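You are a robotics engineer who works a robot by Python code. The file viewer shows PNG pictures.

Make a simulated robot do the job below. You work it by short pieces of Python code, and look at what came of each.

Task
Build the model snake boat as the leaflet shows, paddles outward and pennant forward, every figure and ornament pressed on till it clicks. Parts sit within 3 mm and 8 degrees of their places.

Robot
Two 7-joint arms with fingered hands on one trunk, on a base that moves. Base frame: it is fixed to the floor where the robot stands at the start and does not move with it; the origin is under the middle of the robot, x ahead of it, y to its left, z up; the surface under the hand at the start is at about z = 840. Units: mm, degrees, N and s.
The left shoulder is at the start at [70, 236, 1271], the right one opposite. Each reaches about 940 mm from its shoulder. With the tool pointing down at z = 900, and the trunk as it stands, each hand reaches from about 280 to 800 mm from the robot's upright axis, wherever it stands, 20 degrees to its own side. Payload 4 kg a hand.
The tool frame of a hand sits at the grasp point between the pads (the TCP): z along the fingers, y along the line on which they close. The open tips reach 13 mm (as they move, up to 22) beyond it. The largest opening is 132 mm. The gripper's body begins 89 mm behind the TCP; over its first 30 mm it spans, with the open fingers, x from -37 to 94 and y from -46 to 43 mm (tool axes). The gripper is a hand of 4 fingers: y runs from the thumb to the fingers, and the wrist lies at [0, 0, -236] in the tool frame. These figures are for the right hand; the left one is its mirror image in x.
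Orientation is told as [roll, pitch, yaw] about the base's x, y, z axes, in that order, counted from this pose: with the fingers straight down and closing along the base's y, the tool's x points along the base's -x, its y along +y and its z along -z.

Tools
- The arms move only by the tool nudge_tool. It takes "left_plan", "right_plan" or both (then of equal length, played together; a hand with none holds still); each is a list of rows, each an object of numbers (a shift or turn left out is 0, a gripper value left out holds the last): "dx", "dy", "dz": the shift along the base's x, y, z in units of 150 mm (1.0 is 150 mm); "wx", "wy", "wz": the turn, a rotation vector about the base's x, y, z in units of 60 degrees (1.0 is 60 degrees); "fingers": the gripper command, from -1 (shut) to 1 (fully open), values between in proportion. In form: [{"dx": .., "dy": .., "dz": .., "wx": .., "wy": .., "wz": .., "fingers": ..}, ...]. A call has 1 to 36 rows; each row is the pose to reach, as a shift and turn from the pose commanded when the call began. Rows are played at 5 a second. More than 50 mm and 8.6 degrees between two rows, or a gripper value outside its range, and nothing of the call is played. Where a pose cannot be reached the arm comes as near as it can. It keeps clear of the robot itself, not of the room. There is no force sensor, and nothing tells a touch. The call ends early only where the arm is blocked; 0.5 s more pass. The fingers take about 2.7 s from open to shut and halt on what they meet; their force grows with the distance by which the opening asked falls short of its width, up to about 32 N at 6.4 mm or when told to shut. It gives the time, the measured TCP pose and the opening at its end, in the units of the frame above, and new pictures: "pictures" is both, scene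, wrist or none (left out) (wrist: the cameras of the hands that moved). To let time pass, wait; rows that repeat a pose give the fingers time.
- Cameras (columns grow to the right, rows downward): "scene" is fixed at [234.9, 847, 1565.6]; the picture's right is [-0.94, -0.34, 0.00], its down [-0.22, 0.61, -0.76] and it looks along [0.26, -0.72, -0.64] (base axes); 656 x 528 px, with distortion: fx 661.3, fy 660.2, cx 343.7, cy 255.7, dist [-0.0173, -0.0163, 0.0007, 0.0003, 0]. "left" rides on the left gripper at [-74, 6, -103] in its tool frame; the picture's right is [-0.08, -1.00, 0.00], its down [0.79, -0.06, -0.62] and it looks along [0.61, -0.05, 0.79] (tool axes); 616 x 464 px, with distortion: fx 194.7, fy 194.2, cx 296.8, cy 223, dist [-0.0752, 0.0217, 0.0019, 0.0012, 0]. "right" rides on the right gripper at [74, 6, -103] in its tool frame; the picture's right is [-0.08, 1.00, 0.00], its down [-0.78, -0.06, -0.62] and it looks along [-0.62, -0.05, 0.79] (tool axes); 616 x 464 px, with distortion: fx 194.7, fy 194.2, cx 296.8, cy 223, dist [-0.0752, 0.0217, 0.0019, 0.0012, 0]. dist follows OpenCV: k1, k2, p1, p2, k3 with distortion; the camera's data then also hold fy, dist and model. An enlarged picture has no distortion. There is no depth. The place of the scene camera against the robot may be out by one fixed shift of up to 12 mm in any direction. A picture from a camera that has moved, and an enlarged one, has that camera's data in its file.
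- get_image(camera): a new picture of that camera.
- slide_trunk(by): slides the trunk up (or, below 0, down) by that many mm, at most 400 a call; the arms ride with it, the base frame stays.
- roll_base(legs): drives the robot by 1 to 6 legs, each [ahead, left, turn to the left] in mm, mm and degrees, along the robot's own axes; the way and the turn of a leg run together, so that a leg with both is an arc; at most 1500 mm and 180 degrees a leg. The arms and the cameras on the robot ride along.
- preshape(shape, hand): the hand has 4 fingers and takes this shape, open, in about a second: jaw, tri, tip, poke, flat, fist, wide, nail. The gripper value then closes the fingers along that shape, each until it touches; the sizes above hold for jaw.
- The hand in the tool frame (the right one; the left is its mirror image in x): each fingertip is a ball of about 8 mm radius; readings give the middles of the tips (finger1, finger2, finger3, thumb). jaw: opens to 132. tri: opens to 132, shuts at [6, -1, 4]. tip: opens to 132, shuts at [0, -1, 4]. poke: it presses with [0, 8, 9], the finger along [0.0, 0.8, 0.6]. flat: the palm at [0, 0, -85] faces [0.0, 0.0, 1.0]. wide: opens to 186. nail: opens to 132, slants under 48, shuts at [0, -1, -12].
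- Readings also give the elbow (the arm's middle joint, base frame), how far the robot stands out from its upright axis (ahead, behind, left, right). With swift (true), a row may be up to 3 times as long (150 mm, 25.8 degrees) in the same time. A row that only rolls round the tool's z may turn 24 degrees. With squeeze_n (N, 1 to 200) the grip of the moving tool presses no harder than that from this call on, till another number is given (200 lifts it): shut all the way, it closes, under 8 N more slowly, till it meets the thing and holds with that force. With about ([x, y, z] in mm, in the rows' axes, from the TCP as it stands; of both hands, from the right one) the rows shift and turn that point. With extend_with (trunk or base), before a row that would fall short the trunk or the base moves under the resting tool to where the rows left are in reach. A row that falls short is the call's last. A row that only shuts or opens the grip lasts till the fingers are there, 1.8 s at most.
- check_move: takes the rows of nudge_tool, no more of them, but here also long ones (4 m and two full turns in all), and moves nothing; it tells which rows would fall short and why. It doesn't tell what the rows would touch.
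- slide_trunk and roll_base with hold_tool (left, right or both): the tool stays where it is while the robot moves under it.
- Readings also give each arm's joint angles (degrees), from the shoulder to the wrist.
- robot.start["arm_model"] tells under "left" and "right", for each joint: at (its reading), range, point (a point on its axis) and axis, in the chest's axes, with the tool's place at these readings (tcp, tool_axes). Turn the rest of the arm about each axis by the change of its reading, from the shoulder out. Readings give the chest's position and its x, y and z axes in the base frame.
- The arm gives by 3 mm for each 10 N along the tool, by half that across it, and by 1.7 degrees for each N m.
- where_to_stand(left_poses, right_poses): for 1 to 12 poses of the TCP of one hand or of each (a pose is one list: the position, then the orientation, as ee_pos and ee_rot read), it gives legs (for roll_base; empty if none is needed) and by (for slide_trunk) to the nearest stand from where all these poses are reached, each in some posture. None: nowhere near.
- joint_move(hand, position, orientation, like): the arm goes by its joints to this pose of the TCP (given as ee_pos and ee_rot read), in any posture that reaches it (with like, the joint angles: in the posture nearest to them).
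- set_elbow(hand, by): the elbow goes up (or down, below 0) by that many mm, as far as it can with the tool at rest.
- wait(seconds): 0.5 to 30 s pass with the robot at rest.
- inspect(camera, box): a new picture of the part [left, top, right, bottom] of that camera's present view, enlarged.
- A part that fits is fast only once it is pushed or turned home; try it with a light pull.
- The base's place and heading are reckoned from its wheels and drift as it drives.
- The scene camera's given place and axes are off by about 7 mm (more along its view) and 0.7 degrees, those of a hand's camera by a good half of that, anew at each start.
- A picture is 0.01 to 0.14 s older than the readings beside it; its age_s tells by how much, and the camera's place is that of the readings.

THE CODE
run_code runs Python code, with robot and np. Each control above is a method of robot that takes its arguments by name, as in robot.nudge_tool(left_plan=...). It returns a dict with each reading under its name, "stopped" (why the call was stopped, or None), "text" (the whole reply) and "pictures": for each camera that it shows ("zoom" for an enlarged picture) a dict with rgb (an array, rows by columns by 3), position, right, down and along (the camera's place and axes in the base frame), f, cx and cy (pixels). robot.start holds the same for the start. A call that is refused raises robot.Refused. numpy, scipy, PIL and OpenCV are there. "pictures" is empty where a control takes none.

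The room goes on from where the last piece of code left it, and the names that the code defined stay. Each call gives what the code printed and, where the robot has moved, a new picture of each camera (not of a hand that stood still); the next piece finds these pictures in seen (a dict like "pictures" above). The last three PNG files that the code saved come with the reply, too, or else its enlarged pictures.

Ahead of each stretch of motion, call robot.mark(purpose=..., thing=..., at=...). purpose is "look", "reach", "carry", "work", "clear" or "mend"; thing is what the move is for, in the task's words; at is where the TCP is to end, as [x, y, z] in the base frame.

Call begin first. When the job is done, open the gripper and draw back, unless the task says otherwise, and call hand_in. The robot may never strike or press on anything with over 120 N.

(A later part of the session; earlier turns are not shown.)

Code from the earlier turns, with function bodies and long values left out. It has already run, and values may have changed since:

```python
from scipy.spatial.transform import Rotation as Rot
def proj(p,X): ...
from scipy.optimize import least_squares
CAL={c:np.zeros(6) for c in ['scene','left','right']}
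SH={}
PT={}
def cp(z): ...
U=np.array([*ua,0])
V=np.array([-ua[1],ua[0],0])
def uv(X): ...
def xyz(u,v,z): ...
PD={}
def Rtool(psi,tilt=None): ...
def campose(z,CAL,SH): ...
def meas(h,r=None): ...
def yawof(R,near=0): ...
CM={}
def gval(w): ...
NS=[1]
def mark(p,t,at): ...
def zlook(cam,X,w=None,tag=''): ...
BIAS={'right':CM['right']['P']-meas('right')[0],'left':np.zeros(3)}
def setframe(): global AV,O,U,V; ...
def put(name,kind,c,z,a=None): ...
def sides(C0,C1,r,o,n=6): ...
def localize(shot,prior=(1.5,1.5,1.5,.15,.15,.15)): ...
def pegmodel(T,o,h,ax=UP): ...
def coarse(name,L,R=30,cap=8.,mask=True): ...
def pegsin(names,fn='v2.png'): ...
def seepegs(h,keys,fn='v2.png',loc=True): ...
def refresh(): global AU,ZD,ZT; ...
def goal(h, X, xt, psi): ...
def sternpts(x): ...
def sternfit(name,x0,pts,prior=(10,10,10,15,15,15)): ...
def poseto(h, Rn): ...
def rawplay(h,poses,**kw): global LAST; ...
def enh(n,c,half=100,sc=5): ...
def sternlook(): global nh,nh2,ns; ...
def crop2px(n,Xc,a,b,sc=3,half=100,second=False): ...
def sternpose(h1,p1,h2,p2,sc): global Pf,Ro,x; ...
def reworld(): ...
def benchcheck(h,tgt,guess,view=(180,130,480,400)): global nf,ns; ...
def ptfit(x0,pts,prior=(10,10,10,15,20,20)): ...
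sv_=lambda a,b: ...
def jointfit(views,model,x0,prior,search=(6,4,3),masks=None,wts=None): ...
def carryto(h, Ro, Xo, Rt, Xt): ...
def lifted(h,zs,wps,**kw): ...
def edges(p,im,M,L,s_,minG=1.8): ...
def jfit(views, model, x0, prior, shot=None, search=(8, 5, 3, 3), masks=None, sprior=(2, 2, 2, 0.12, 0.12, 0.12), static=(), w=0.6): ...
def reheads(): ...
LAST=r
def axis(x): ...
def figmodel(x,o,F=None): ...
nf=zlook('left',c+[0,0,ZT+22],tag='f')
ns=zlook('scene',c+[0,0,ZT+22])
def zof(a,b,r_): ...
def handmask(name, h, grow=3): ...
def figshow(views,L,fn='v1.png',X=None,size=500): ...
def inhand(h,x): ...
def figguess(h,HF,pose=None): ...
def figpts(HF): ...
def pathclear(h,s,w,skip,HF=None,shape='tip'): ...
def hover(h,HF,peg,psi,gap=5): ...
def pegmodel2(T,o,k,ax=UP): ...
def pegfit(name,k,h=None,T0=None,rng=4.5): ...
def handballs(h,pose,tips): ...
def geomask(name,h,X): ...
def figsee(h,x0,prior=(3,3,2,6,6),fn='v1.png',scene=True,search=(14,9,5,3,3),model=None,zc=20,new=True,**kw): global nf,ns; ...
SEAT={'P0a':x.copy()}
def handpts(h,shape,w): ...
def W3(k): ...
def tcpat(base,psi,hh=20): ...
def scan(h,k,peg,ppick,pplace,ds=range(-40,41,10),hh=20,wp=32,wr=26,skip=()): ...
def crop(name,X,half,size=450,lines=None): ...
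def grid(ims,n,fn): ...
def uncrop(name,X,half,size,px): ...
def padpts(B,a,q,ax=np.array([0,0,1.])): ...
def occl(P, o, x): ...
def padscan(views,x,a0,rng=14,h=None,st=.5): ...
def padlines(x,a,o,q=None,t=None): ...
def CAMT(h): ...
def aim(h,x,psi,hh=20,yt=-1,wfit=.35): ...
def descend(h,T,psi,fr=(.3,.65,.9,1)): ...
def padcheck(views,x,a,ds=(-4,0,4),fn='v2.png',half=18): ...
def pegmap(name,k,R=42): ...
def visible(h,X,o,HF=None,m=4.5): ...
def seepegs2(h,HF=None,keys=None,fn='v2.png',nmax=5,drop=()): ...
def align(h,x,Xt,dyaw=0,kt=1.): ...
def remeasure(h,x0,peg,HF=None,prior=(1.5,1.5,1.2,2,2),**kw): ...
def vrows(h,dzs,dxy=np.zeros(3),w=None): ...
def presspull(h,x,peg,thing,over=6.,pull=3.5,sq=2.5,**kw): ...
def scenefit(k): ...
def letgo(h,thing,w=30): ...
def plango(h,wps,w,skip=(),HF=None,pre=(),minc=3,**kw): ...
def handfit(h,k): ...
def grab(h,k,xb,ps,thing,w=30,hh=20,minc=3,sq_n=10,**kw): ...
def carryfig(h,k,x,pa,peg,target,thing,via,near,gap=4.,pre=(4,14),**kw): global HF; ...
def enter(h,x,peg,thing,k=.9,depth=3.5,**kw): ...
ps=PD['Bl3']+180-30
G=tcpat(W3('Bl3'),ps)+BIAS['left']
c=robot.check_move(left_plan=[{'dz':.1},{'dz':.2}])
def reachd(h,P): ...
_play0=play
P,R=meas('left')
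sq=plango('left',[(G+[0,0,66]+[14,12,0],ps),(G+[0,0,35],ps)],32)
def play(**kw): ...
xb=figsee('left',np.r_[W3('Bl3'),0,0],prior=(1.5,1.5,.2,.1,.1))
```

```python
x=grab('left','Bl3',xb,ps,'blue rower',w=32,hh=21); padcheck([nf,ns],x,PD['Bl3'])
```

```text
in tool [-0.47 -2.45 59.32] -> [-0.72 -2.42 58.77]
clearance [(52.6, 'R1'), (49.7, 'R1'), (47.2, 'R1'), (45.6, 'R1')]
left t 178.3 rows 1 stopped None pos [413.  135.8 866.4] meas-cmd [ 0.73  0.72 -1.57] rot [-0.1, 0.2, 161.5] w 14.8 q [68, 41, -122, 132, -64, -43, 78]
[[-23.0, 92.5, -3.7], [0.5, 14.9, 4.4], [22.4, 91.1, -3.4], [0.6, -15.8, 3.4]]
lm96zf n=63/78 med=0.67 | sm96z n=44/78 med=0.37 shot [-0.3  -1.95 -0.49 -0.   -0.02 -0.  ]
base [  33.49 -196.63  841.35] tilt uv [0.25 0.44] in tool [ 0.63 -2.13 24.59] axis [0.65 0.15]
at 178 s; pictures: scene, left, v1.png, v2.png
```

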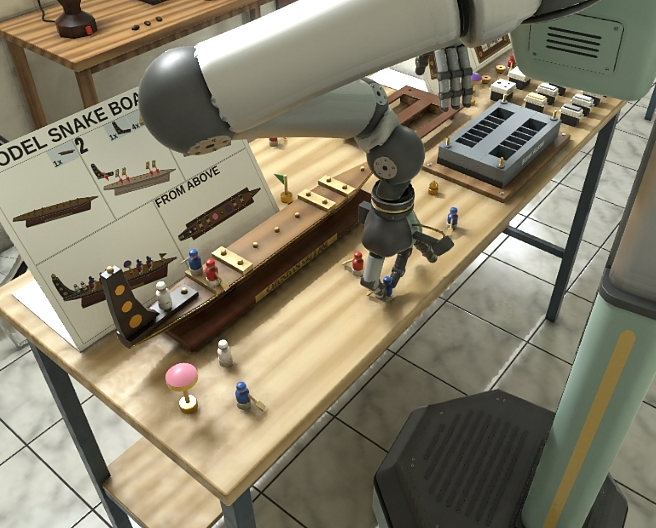

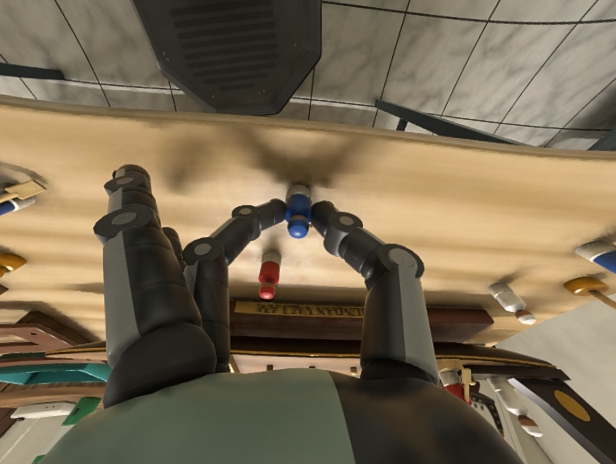

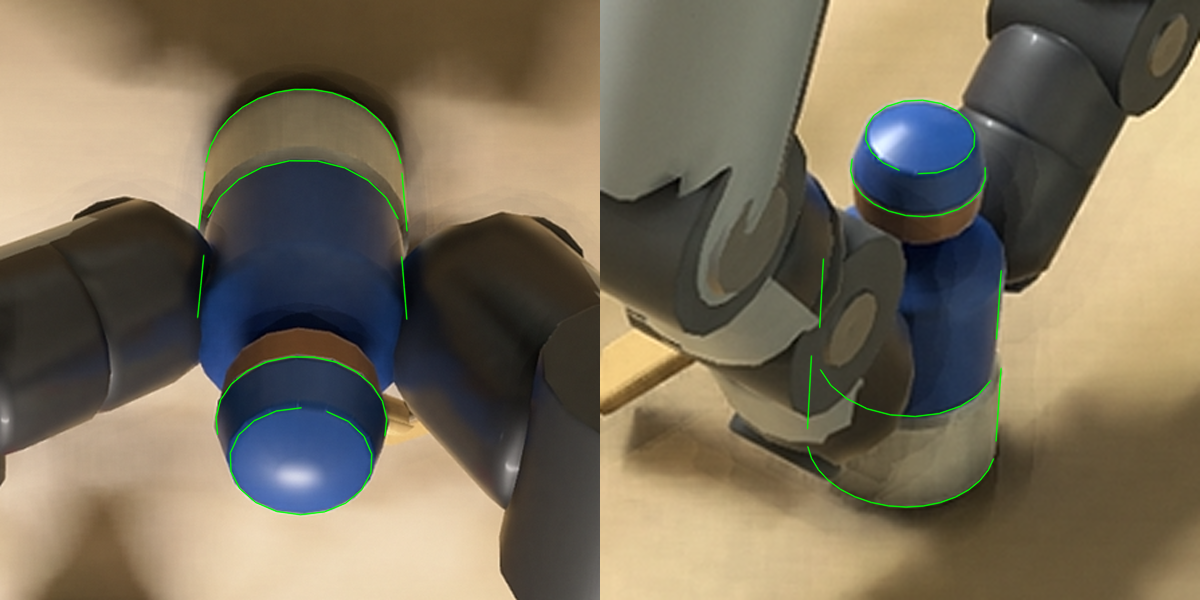

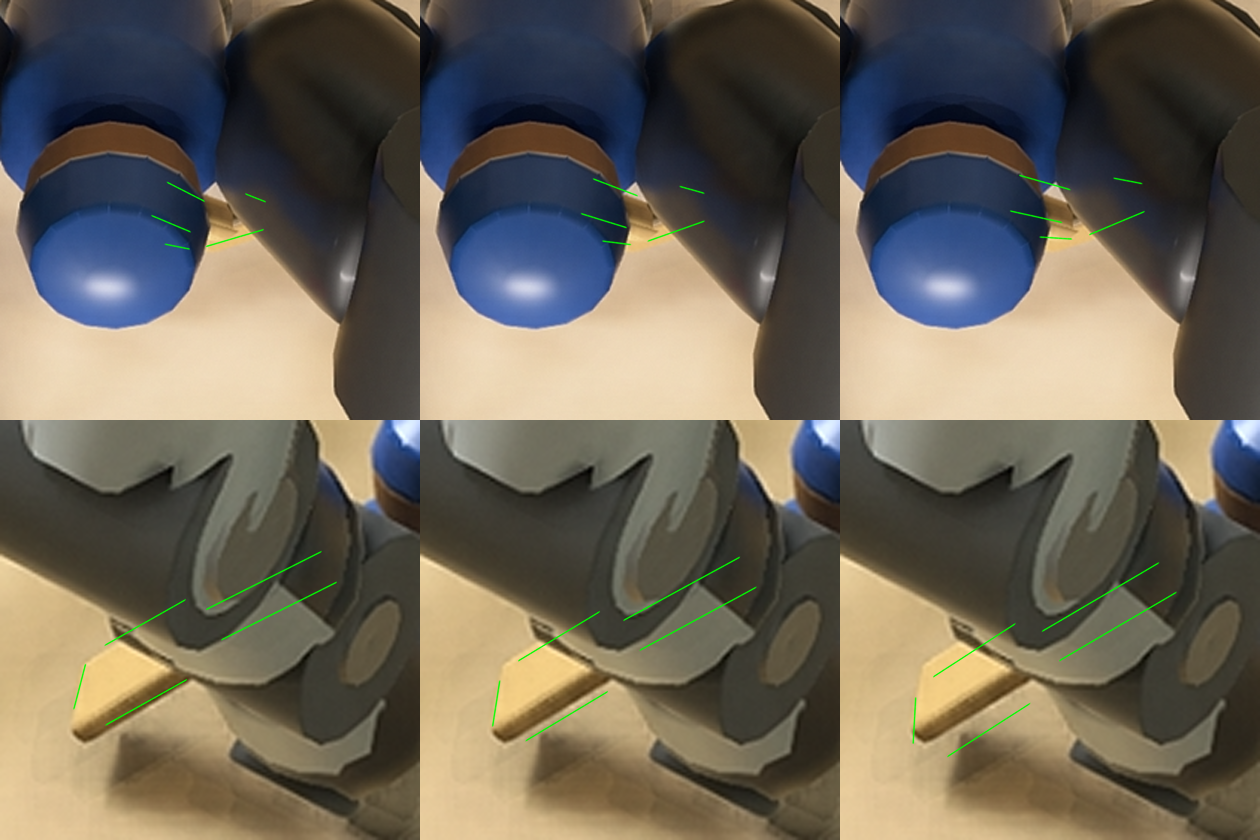

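```python
x=carryfig('left','Bl3',x,10,'P2f',AV,'blue rower',lambda P0,a0,H,ps:[(P0+[0,0,42],a0),(xyz(-35,-95,948),a0-10),(H+[0,0,30]+U*12-V*40,ps),(H+[0,0,18],ps)],150)
padcheck([nf,ns],x,AV,fn='v3.png')
```

```text
psi 132.5088740560708
11 rows
clearance [(48.5, 'R1'), (50.9, 'R1'), (55.5, 'R1'), (44.2, 'R1'), (37.8, 'R1'), (48.1, 'R1'), (44.2, 'hull'), (35.8, 'B'), (29.8, 'P2n'), (21.7, 'Bl2'), (11.7, 'B')]
left t 181.0 rows 11 stopped None pos [660.3 190.6 942. ] meas-cmd [ 2.06 -0.11 -1.25] rot [-0.2, -0.1, 132.8] w 14.7 q [87, 51, -113, 107, -67, -9, 17]
joint shift [ 0.3  0.1 -1.1]
localize lm97 [ 0.   -0.47 -0.81  0.21 -0.08  0.06] res {'P2n': [0.0, -0.5], 'Ppink': [-1.5, 0.4], 'P0b': [0.4, 0.3], 'P3n': [1.0, -0.3]}
lm97zf n=62/78 med=0.49 | sm97z n=65/78 med=0.44 | pegs [-1.3 -1.2 -2.7 -0.  -0.5 -0.3  0.1 -1. ] shot [ 0.32 -0.42 -0.76  0.22 -0.    0.06]
base [-99.84  18.38 917.23] tilt uv [1.47 0.37] in tool [-1.17 -1.   23.83] axis [0.76 0.77]
off peg uv [0.13 0.19 2.93]
at 181 s; pictures: scene, left, v2.png, v1.png, v3.png
```

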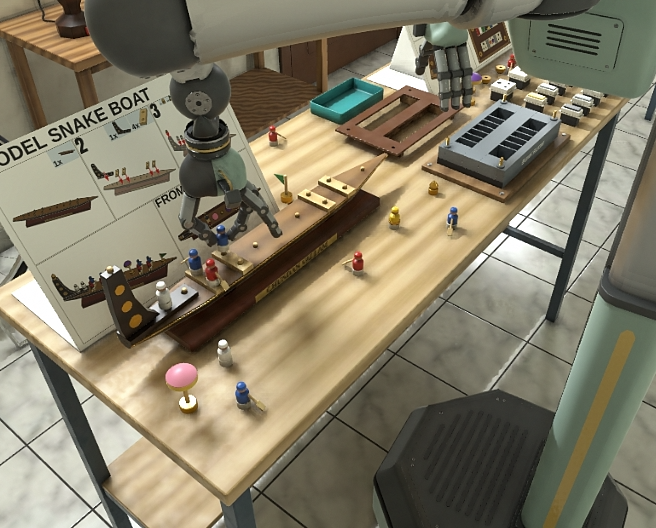

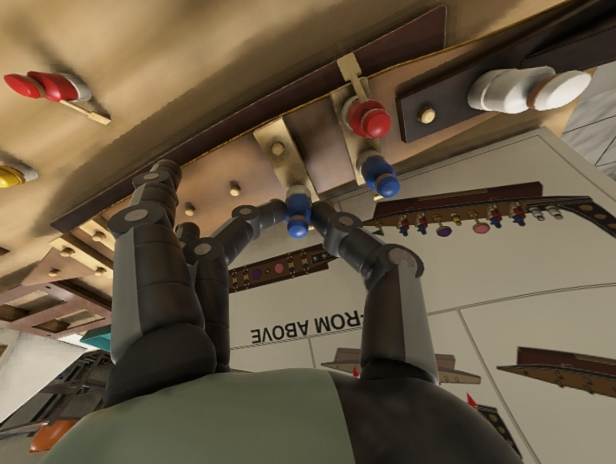

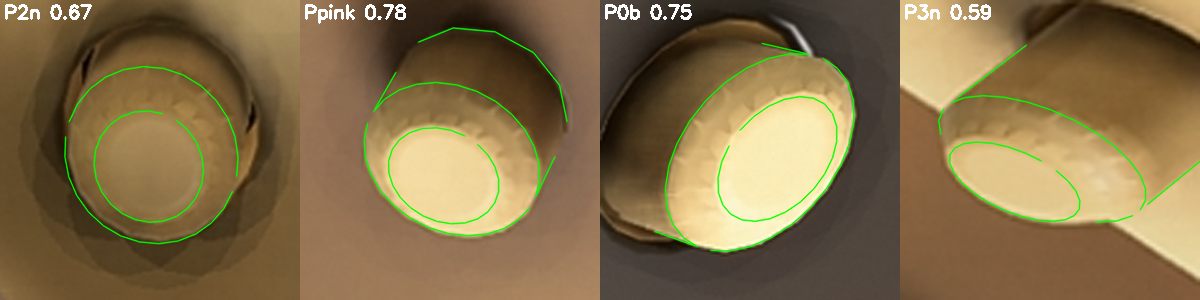

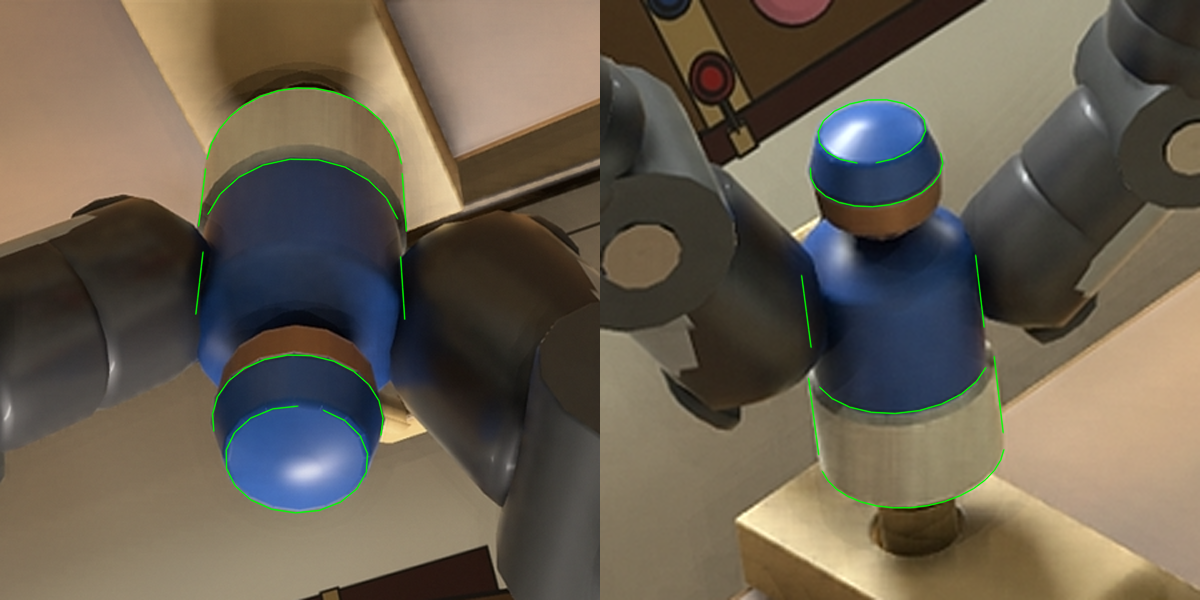

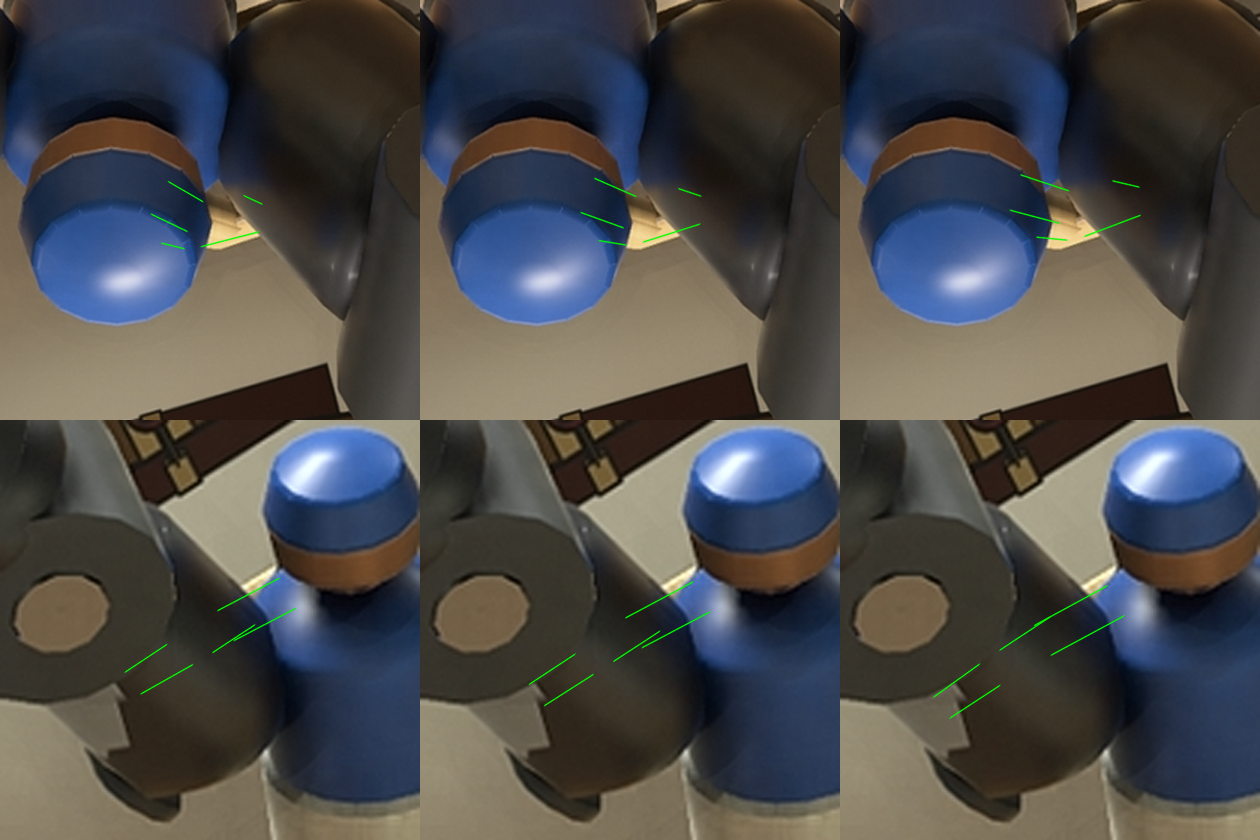

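```python
x=enter('left',x,'P2f','blue rower',k=1.3)
if PT['P2f'][2]-x[2]>2: x=presspull('left',x,'P2f','blue rower')
```

```text
left t 182.0 stopped None pos [660.0, 191.6, 936.5] meas-cmd [ 1.95  0.66 -0.31] rot [-0.2, -0.1, 132.8] w 14.7
lm98zf n=66/78 med=0.48 | sm98z n=71/78 med=0.31 shot [-0.22  0.07 -0.5   0.01 -0.03 -0.  ]
base [-99.81  18.28 909.55] tilt uv [1.96 0.52] in tool [ 0.03 -0.88 26.47] axis [1.3  1.25]
depth 4.7
left t 183.2 stopped None pos [659.7, 191.4, 931.4] meas-cmd [1.65 0.46 2.84] rot [-0.4, 0.0, 132.8] w 15.2
lm99zf n=60/78 med=0.46 | sm99z n=64/78 med=0.38 shot [-0.82 -0.97 -0.29  0.01 -0.01 -0.01]
base [-99.97  18.69 907.12] tilt uv [1.05 0.41] in tool [-0.01 -2.68 24.02] axis [0.86 0.31]
pressed depth 7.2 [[-23.5, 79.3, 3.8], [-0.9, 13.8, 4.3], [22.2, 78.1, 4.8], [0.6, -15.8, 3.4]]
left t 184.5 stopped None pos [660.9, 191.4, 936.9] meas-cmd [ 2.85  0.46 -1.16] rot [-0.3, -0.1, 132.8] w 15.2
lm100zf n=71/78 med=0.54 | sm100z n=70/78 med=0.29 shot [ 0.83 -0.54 -0.64  0.04 -0.02  0.  ]
base [-100.09   18.54  907.37] tilt uv [0.29 0.4 ] in tool [-1.73 -0.28 28.88] axis [ 0.38 -0.27]
pulled: rise 0.25 HOLDS
at 184 s; pictures: scene, left, v3.png, v1.png
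```

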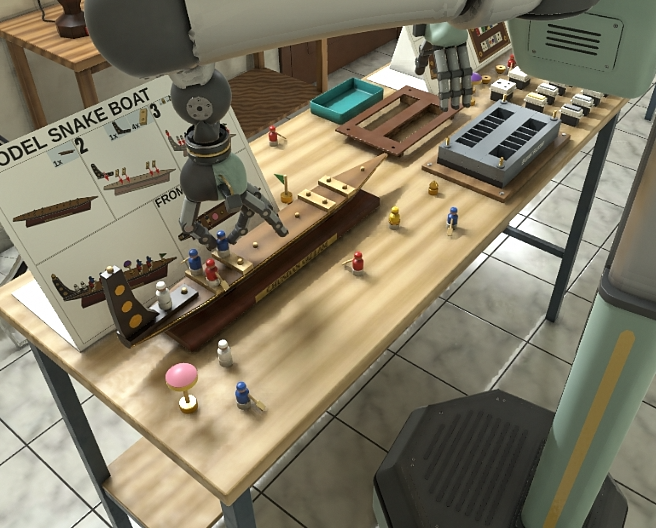

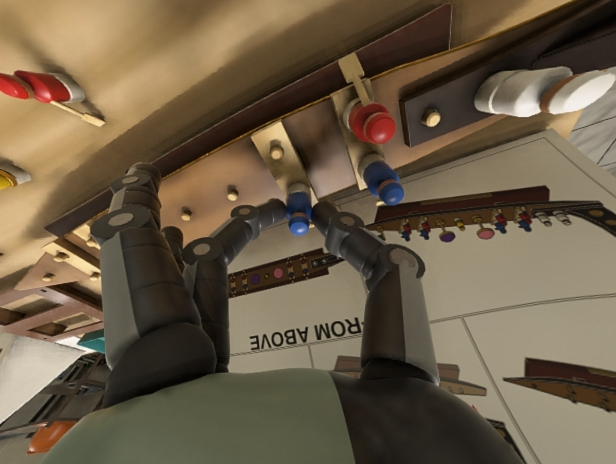

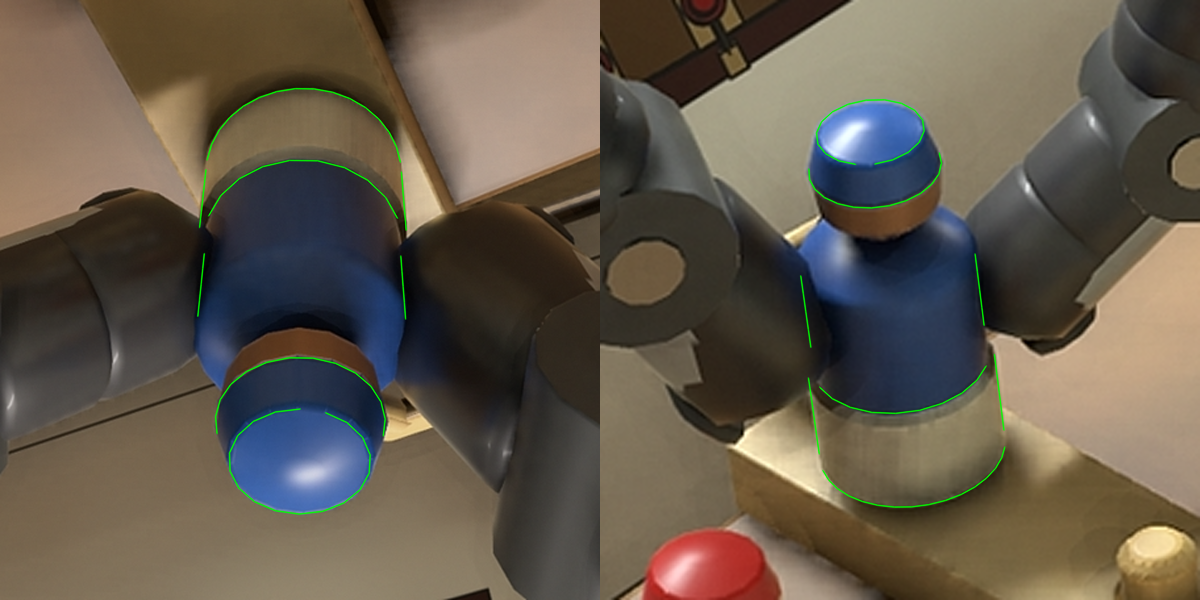

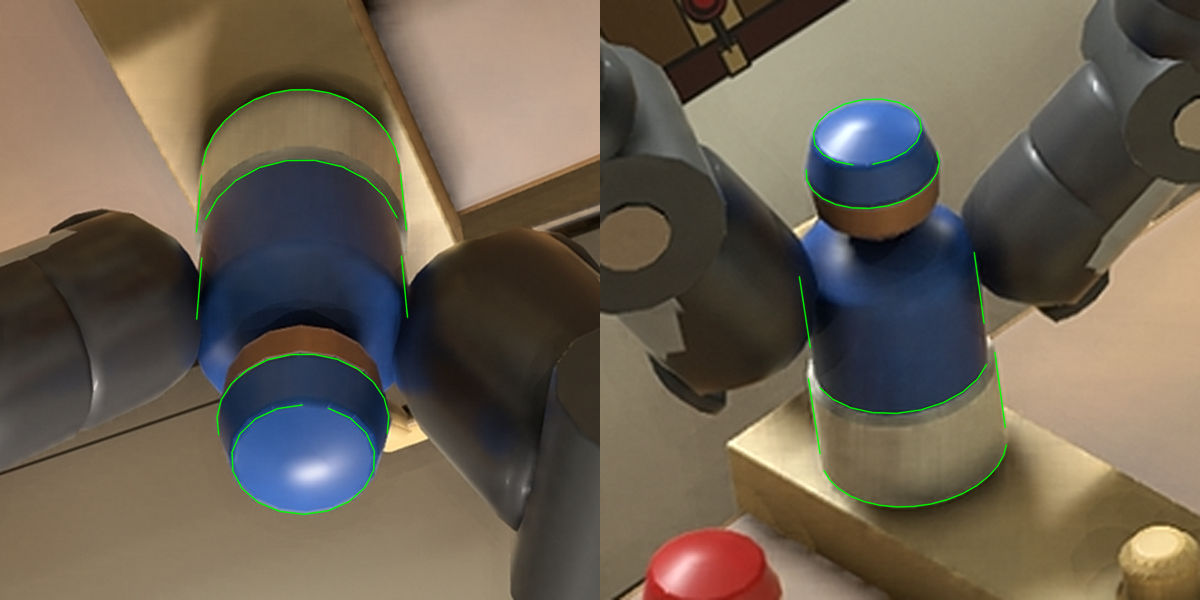

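```python
SEAT['P2f']=x.copy(); put('Bl3','fig',x[:2],907.3,AV)
ps=PD['Bl1']-10; G=tcpat(W3('Bl1'),ps,21)+BIAS['left']+[-.5,0,.7]; P0=CM['left']['P']; a0=CM['left']['psi']
sq=plango('left',[(P0+[0,0,52],a0),(G+[0,0,95]+U*15+V*15,ps),(G+[0,0,35],ps)],32,skip=('P2f',))
letgo('left','blue rower',32)
mark('reach','blue rower',G); play(left=sq,tilt=[0,0,0])
print(LAST['left_fingertips'])
xb=figsee('left',np.r_[W3('Bl1'),0,0],prior=(1.5,1.5,.2,.1,.1)); padscan([nf,ns],xb,PD['Bl1'])
```

```text
10 rows
clearance [(7.2, 'Bl3'), (26.5, 'Bl2'), (19.2, 'R2'), (28.2, 'R2'), (54.2, 'R2'), (61.9, 'R2'), (51.4, 'pink'), (36.5, 'pink'), (19.9, 'Bl1'), (12.8, 'Bl1')]
left t 186.5 stopped None pos [659.6, 190.9, 939.2] meas-cmd [ 1.55 -0.04  0.14] rot [-0.3, -0.1, 132.8] w 31.9
left t 189.6 rows 10 stopped None pos [534.  393.7 900.9] meas-cmd [ 0.3   0.6  -2.24] rot [0.0, -0.1, 169.9] w 31.9 q [79, 88, -117, 116, -55, -16, 23]
[[-23.2, 102.1, -11.4], [-1.2, 24.0, 5.2], [22.8, 101.2, -10.3], [0.2, -26.1, 1.9]]
lm102zf n=73/78 med=0.66 | sm102z n=72/78 med=0.51 shot [ 1.12 -0.95  0.16  0.08 -0.03 -0.  ]
base [-251.05 -165.93  841.36] tilt uv [-0.04  0.19] in tool [-0.37 -2.   59.74] axis [ 0.12 -0.09]
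paddle lm102zf 180.8 score 4.8 (median 2.8) n=29
paddle sm102z 179.3 score 7.2 (median 3.7) n=39
at 190 s; pictures: scene, left, v1.png
```

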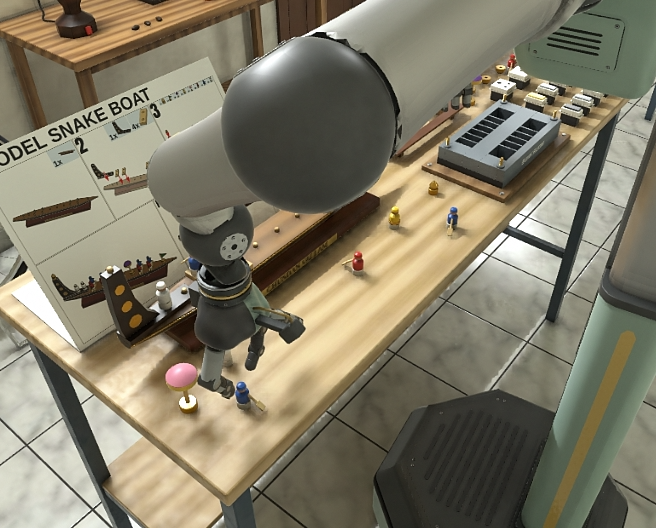

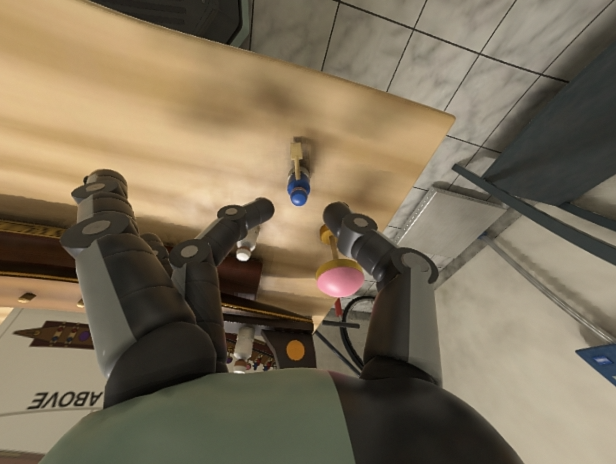

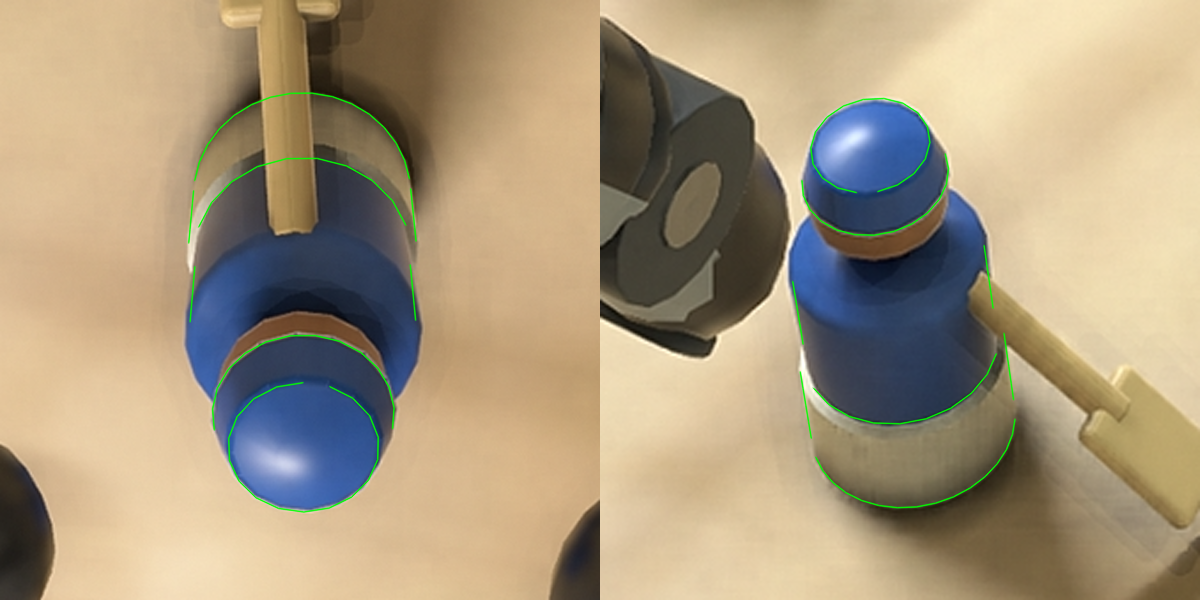

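```python
CM['left']['P']=CM['left']['P']+[0,0,-1.2]
x=grab('left','Bl1',xb,ps,'blue rower',w=32,hh=20.7); pa=padscan([nf,ns],x,PD['Bl1'])
```

```text
in tool [-0.37 -2.   59.74] -> [-0.35 -2.   59.78]
clearance [(28.7, 'pink'), (28.9, 'W1'), (27.7, 'W1'), (26.5, 'W1')]
left t 192.4 rows 1 stopped None pos [533.3 395.3 866.7] meas-cmd [-0.16  1.05 -0.47] rot [0.0, -0.1, 170.0] w 15.8 q [75, 85, -119, 112, -48, -17, 22]
[[-22.5, 93.1, -4.1], [0.0, 12.2, 5.5], [23.7, 90.4, -3.5], [-0.1, -18.0, 2.9]]
lm104zf n=60/78 med=0.61 | sm104z n=47/78 med=0.41 shot [ 0.74 -0.78  0.58  0.02 -0.03 -0.  ]
base [-252.94 -165.87  841.34] tilt uv [0.7  0.48] in tool [ 1.3  -2.49 25.98] axis [0.29 0.74]
paddle lm104zf 180.8 score 6.2 (median 3.1) n=22
paddle sm104z 179.8 score 7.9 (median 3.9) n=39
at 192 s; pictures: scene, left, v1.png
```

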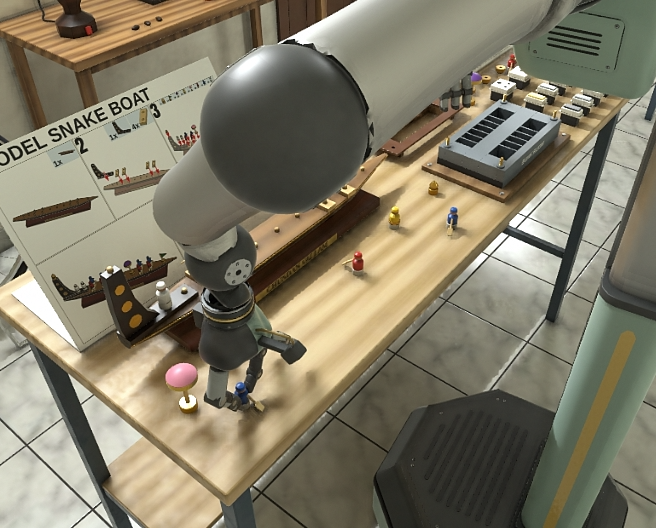

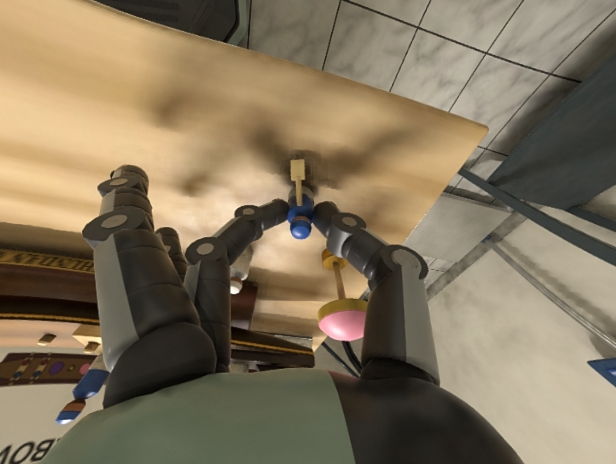

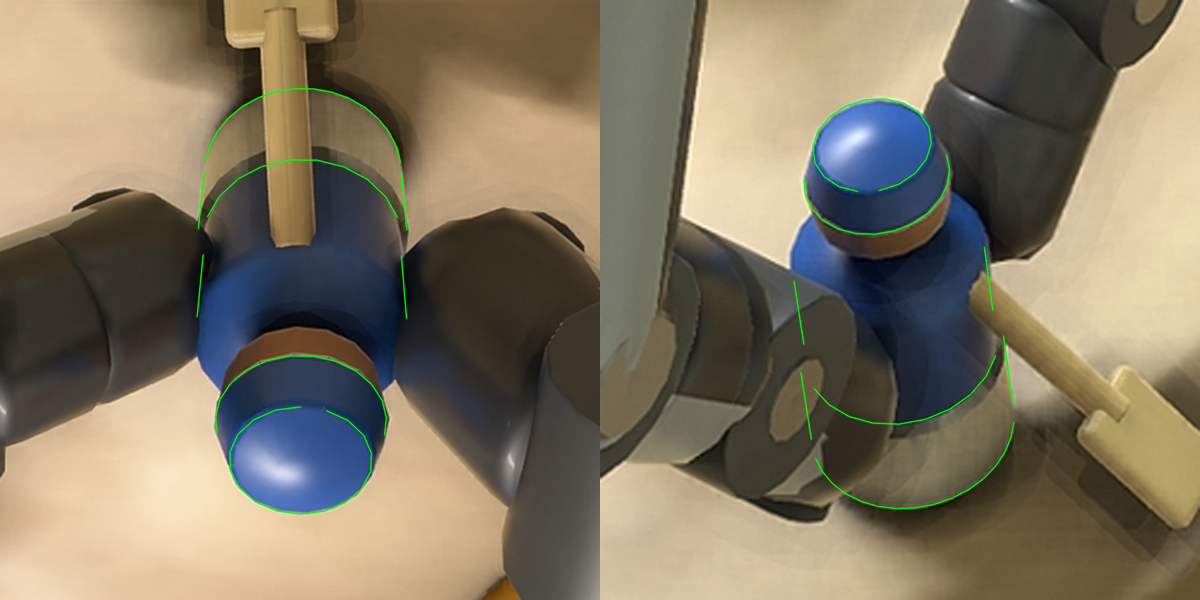

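```python
def torows(h,seq,tilt=None):
    c=CM[h]; T0=Rot.from_matrix(c['R']@Rtool(c['psi']).T).as_rotvec(); T1=np.radians(tilt) if tilt is not None else T0
    rows=[]; n=len(seq); wp=np.zeros(3)
    for i,s in enumerate(seq):
        f=(i+1)/n; R=Rot.from_rotvec(T0+(T1-T0)*f).as_matrix()@Rtool(s[1])
        w=Rot.from_matrix(R@c['R'].T).as_rotvec(degrees=True); nw=np.linalg.norm(w)
        if nw>1 and np.linalg.norm(w*(1-360/nw)-wp)<np.linalg.norm(w-wp): w=w*(1-360/nw)
        wp=w; w=w/60; d=(np.array(s[0])-c['P'])/150
        row=dict(dx=float(d[0]),dy=float(d[1]),dz=float(d[2]),wx=float(w[0]),wy=float(w[1]),wz=float(w[2]))
        if len(s)>2 and s[2] is not None: row['fingers']=gval(s[2])
        rows.append(row)
    return rows,dict(P=np.array(seq[-1][0],float),R=R,psi=seq[-1][1])
x=carryfig('left','Bl1',x,180.3,'P4f',AV,'blue rower',lambda P0,a0,H,ps:[(P0+[0,0,62]+U*8,a0-6),(xyz(-140,-115,968),a0-62),(xyz(60,-50,980),ps+50),(H+[0,0,28],ps)],-20)
pa=padscan([nf,ns],x,AV)
```

```text
psi -29.3679662960252
29 rows
clearance [(29.4, 'W1'), (30.4, 'pink'), (30.0, 'pink'), (36.8, 'pink'), (47.2, 'pink'), (49.5, 'W1'), (51.0, 'W1'), (56.6, 'W1'), (65.2, 'W1'), (61.9, 'R2'), (59.1, 'R2'), (61.8, 'R2'), (65.5, 'R2'), (65.0, 'B'), (65.4, 'hull'), (62.7, 'hull'), (60.6, 'hull'), (58.8, 'hull'), (57.6, 'hull'), (57.0, 'hull'), (55.7, 'D'), (46.8, 'P3n'), (39.6, 'P3n'), (37.6, 'P3n'), (36.4, 'P3n'), (38.2, 'P4n'), (34.9, 'P4n'), (24.8, 'C'), (11.2, 'C')]
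left t 199.4 rows 29 stopped None pos [579.5 -48.  943. ] meas-cmd [ 0.87  0.63 -0.48] rot [-0.2, -0.2, -29.1] w 15.8 q [89, 14, -115, 105, -66, -8, -109]
joint shift [-0.1  0.7 -0.5]
localize lm105 [ 0.03  0.87 -0.57 -0.01  0.01  0.08] res {'P3f': [-0.5, -0.7], 'Ppen': [0.1, 0.2], 'Ppink': [0.4, 0.6]}
lm105zf n=63/78 med=0.60 | sm105z n=66/78 med=0.45 | pegs [ 2.3 -0.1  0.1  0.2  0.1  0.2] shot [ 1.51  1.2  -0.96  0.    0.48  0.2 ]
base [154.93  19.41 917.48] tilt uv [-1.39  0.51] in tool [-0.43 -1.95 25.15] axis [-0.04  1.02]
off peg uv [-0.43  1.3   3.64]
paddle lm105zf -19.4 score 7.4 (median 3.4) n=21
paddle sm105z -27.9 score 4.3 (median 3.5) n=30
at 199 s; pictures: scene, left, v2.png, v1.png
```

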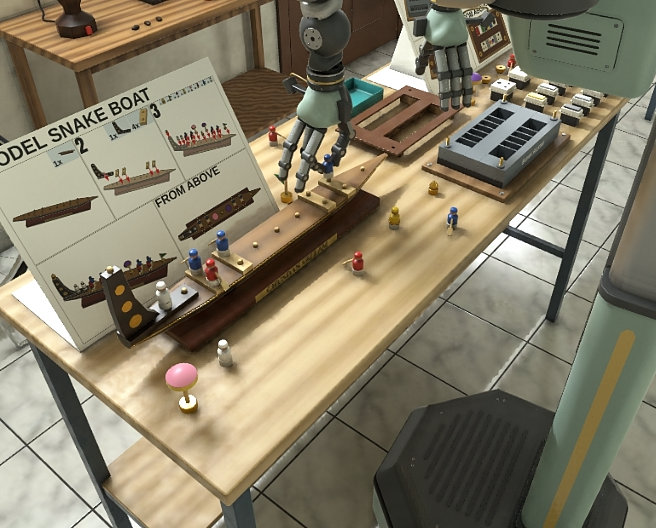

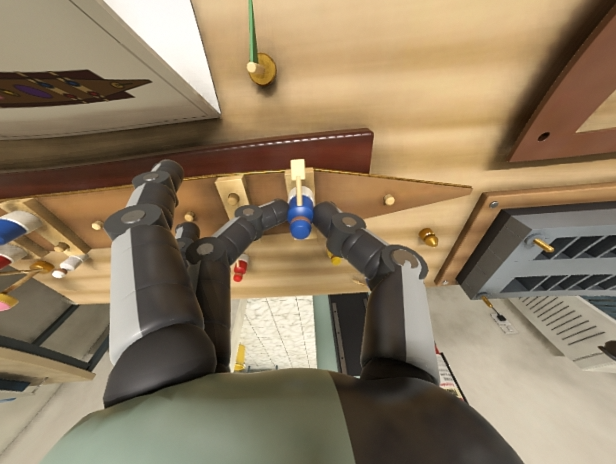

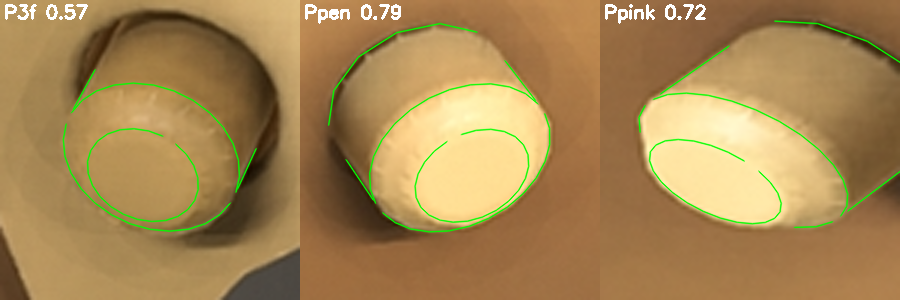

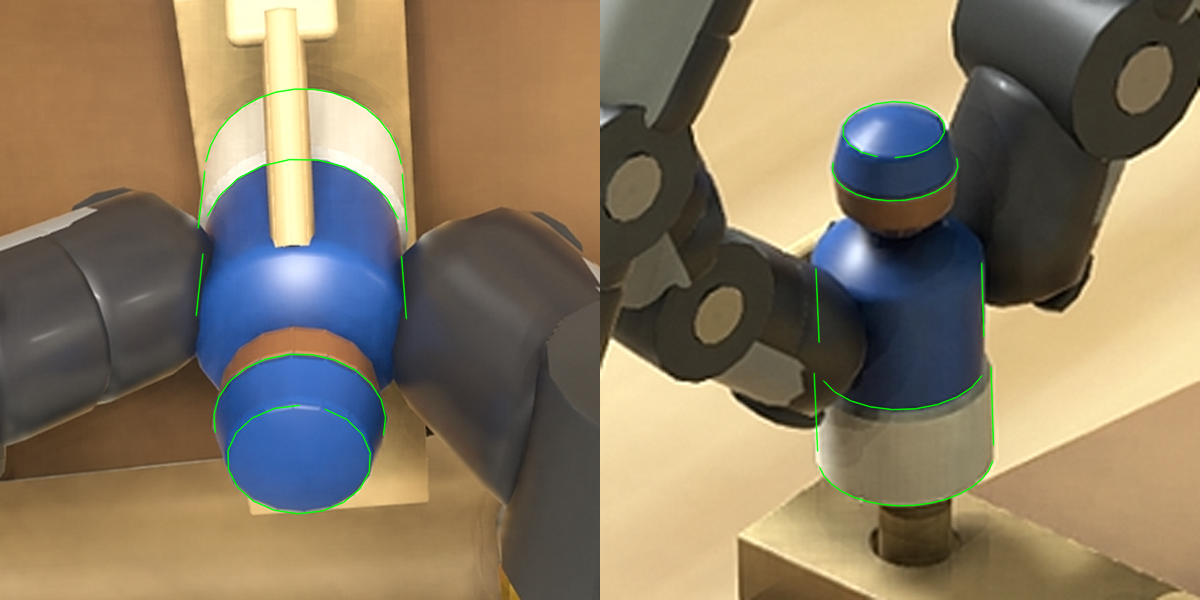

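```python
xj=x.copy(); sh='lm%d'%NS[0]; localize(sh)
xh,info=jfit([nf],figmodel,xj,np.array([2,2,1.5,3,3.]),shot=sh,masks={nf:geomask(nf,'left',xj[:3]+[0,0,20])},search=(9,5,3,3)); print('hand only',uv(xh[:3]),xh[3:],info)
ims=[]
for k in('P4n','P3n','Ppen','Ppur','Pyel'):
    n=zlook('scene',PT[k],tag=k); X,px,info,im=pegfit(n,k,rng=1.5); ims.append(im); print(k,uv(PT[k]),'scene px off',px-proj(cp(n),PT[k]),'uv',(X-PT[k])@U,(X-PT[k])@V,info)
grid(ims,5,'v2.png')
figshow([nf,ns],lambda o:figmodel(xh,o)+pegmodel2(PT['P4f'],o,'P4f')+sides(PT['P4f']-[0,0,7],PT['P4f'],4,o),'v1.png',size=700)
```

```text
localize lm105 [ 0.03  0.87 -0.57 -0.01  0.01  0.08] res {'P3f': [-0.5, -0.7], 'Ppen': [0.1, 0.2], 'Ppink': [0.4, 0.6]}
hand only [155.24  18.95 917.01] [0.38 1.27] lm105zf n=62/78 med=0.56 | pegs [-0.1 -0.9  0.   0.2  0.1  0.2] shot [ 0.1   0.97 -0.53 -0.02  0.03  0.11]
P4n [155.23 -17.95 914.15] scene px off [-1.58  0.4 ] uv -0.45112594368385045 0.23248982392316916 sc=0.87 n=50/52 med=0.43 inl=0.92
P3n [100.09 -17.91 914.01] scene px off [-1.54  0.84] uv -0.585970259984457 0.08234776719048921 sc=0.71 n=48/52 med=0.49 inl=0.83
Ppen [230.14  -0.21 904.84] scene px off [-1.34 -0.13] uv -0.1991584193858924 0.36386117747276914 sc=0.80 n=58/58 med=0.36 inl=0.88
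Ppur [ 50.08   0.04 905.16] scene px off [-1.26  0.47] uv -0.3819900188491226 0.13136412792621152 sc=0.89 n=58/58 med=0.27 inl=0.95
Pyel [ -0.01  -0.01 905.31] scene px off [-1.02  0.33] uv -0.28170009808851365 0.11753772401308915 sc=0.86 n=57/58 med=0.33 inl=0.95
at 199 s; pictures: v2.png, v1.png
```

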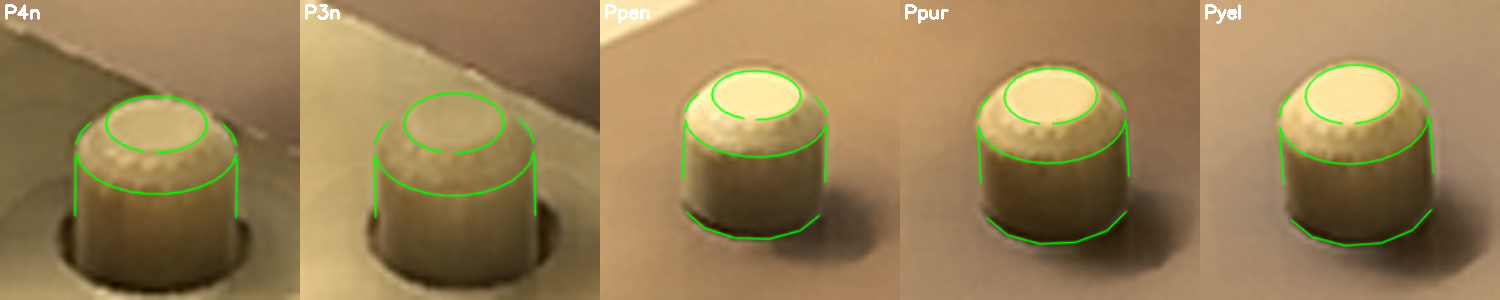

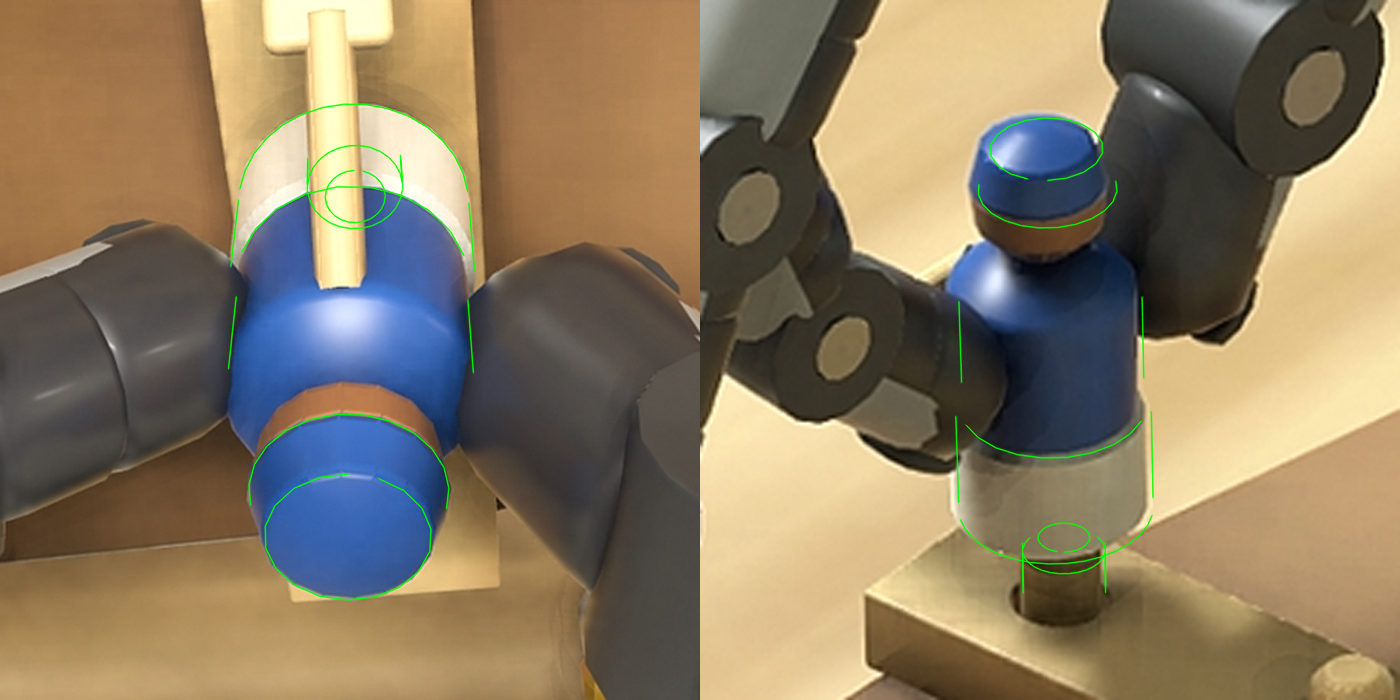

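```python
E_=[]
for k in('P4n','P3n','Ppen','Ppur','Pyel','Ppink','P2n','P0b'):
    n=zlook('scene',PT[k],tag=k); X,px,info,im=pegfit(n,k,rng=1.2); E_.append((n,k,px)); print(k,px-proj(cp(n),PT[k]),info)
S0=SH.get('s0',np.zeros(6)).copy(); print(S0)
def f(s): return np.r_[np.concatenate([proj(campose(n,CAL,{'s0':S0+s}),PT[k])-px for n,k,px in E_])*2,s/[.3,.3,.3,.1,.1,.1]]
s=least_squares(f,np.zeros(6),loss='soft_l1'); print(s.x,np.round(s.fun[:-6]/2,1)); SH['s0']=S0+s.x
localize(sh); x=figsee('left',xj,prior=(2,2,1.5,3,3),new=False,search=(9,5,3,3)); print(x[:3]-PT['P4f'],uv(PT['P4f']))
```

```text
P4n [-1.58  0.4 ] sc=0.87 n=51/52 med=0.42 inl=0.92
P3n [-1.52  0.85] sc=0.71 n=49/52 med=0.49 inl=0.84
Ppen [-1.39 -0.14] sc=0.79 n=58/58 med=0.33 inl=0.90
Ppur [-1.24  0.49] sc=0.89 n=58/58 med=0.34 inl=0.95
Pyel [-1.03  0.32] sc=0.85 n=57/58 med=0.35 inl=0.95
Ppink [-1.3   0.33] sc=0.86 n=57/58 med=0.35 inl=0.96
P2n [-1.7   0.52] sc=0.77 n=51/52 med=0.35 inl=0.78
P0b [-1.16  1.07] sc=0.79 n=52/52 med=0.35 inl=0.90
[0. 0. 0. 0. 0. 0.]
[-0.01 -0.05  0.01  0.   -0.01 -0.03] [ 0.1 -0.1  0.1 -0.5 -0.1  0.4 -0.1 -0.1 -0.3  0.2 -0.   0.2  0.4  0.1 -0.1 -0.3]
localize lm105 [ 0.03  0.87 -0.57 -0.01  0.01  0.08] res {'P3f': [-0.5, -0.7], 'Ppen': [0.1, 0.2], 'Ppink': [0.4, 0.6]}
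lm105zf n=62/78 med=0.65 | sm105z n=63/78 med=0.42 | pegs [-0.1 -0.8  0.   0.2  0.1  0.2] shot [ 0.21  0.95 -0.59 -0.01  0.07  0.11]
base [155.22  19.19 917.52] tilt uv [-1.27  0.31] in tool [-0.47 -1.96 24.97] axis [-0.23  1.06]
[ 1.06 -0.21  3.68] [155.36  18.12 913.84]
at 199 s; pictures: v1.png
```

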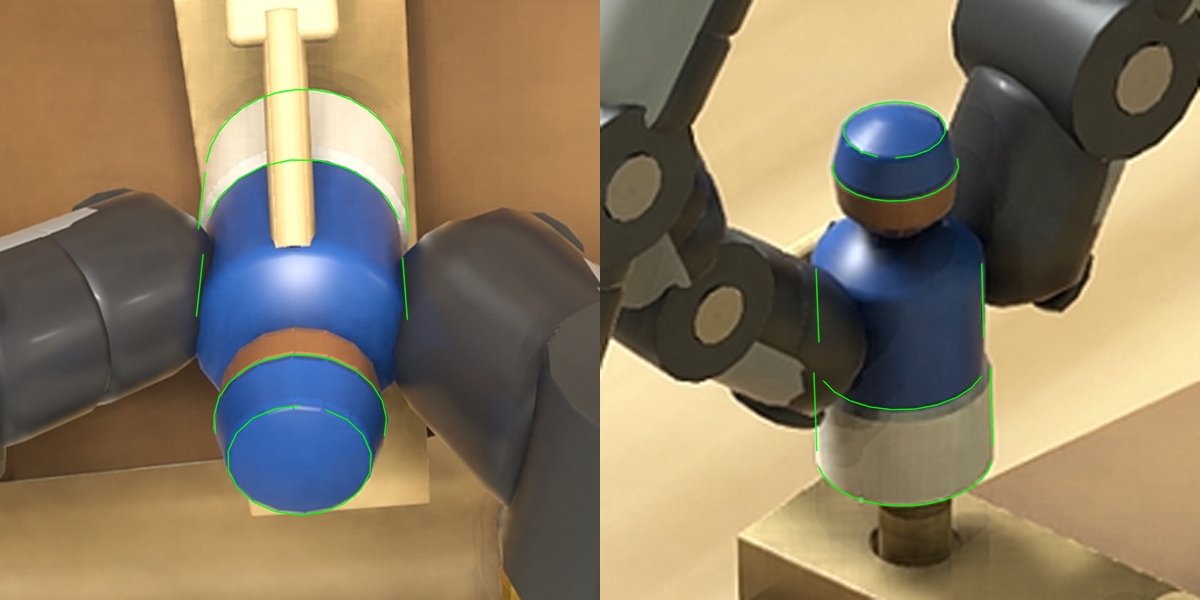

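```python
x=enter('left',x,'P4f','blue rower',k=1.0)
if PT['P4f'][2]-x[2]>2: x=presspull('left',x,'P4f','blue rower'); padscan([nf],x,AV)
```

```text
left t 200.5 stopped None pos [578.7, -46.7, 936.4] meas-cmd [1.14 1.72 0.1 ] rot [-0.2, -0.1, -29.1] w 15.8
lm106zf n=62/78 med=0.57 | sm106z n=62/78 med=0.35 shot [ 0.55 -0.7   0.08  0.03  0.02  0.  ]
base [154.75  17.71 910.85] tilt uv [-1.22  0.2 ] in tool [ 0.83 -1.5  25.67] axis [-0.04  1.05]
depth 3.0
left t 201.5 stopped None pos [578.0, -47.3, 930.0] meas-cmd [0.44 1.12 3.71] rot [-0.1, -0.3, -29.1] w 16.5
lm107zf n=59/78 med=0.54 | sm107z n=58/78 med=0.45 shot [ 0.21 -0.04 -0.43  0.02  0.03 -0.  ]
base [154.69  17.57 907.95] tilt uv [ 0.1  -0.04] in tool [ 0.09 -1.03 21.67] axis [-0.24 -0.21]
pressed depth 5.9 [[-23.3, 78.0, 3.9], [-0.7, 12.0, 4.2], [22.2, 78.6, 4.0], [0.1, -16.9, 2.1]]
left t 202.8 stopped None pos [578.9, -47.4, 935.8] meas-cmd [1.34 1.02 0.01] rot [-0.2, -0.2, -29.1] w 15.0
lm108zf n=64/78 med=0.46 | sm108z n=69/78 med=0.50 shot [ 0.63  0.45 -0.25  0.05  0.01 -0.  ]
base [154.55  17.49 908.02] tilt uv [0.09 0.04] in tool [ 1.14 -1.92 27.57] axis [-0.22 -0.25]
pulled: rise 0.07 HOLDS
paddle lm108zf -19.4 score 7.2 (median 3.3) n=24
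at 203 s; pictures: scene, left, v3.png, v1.png
```

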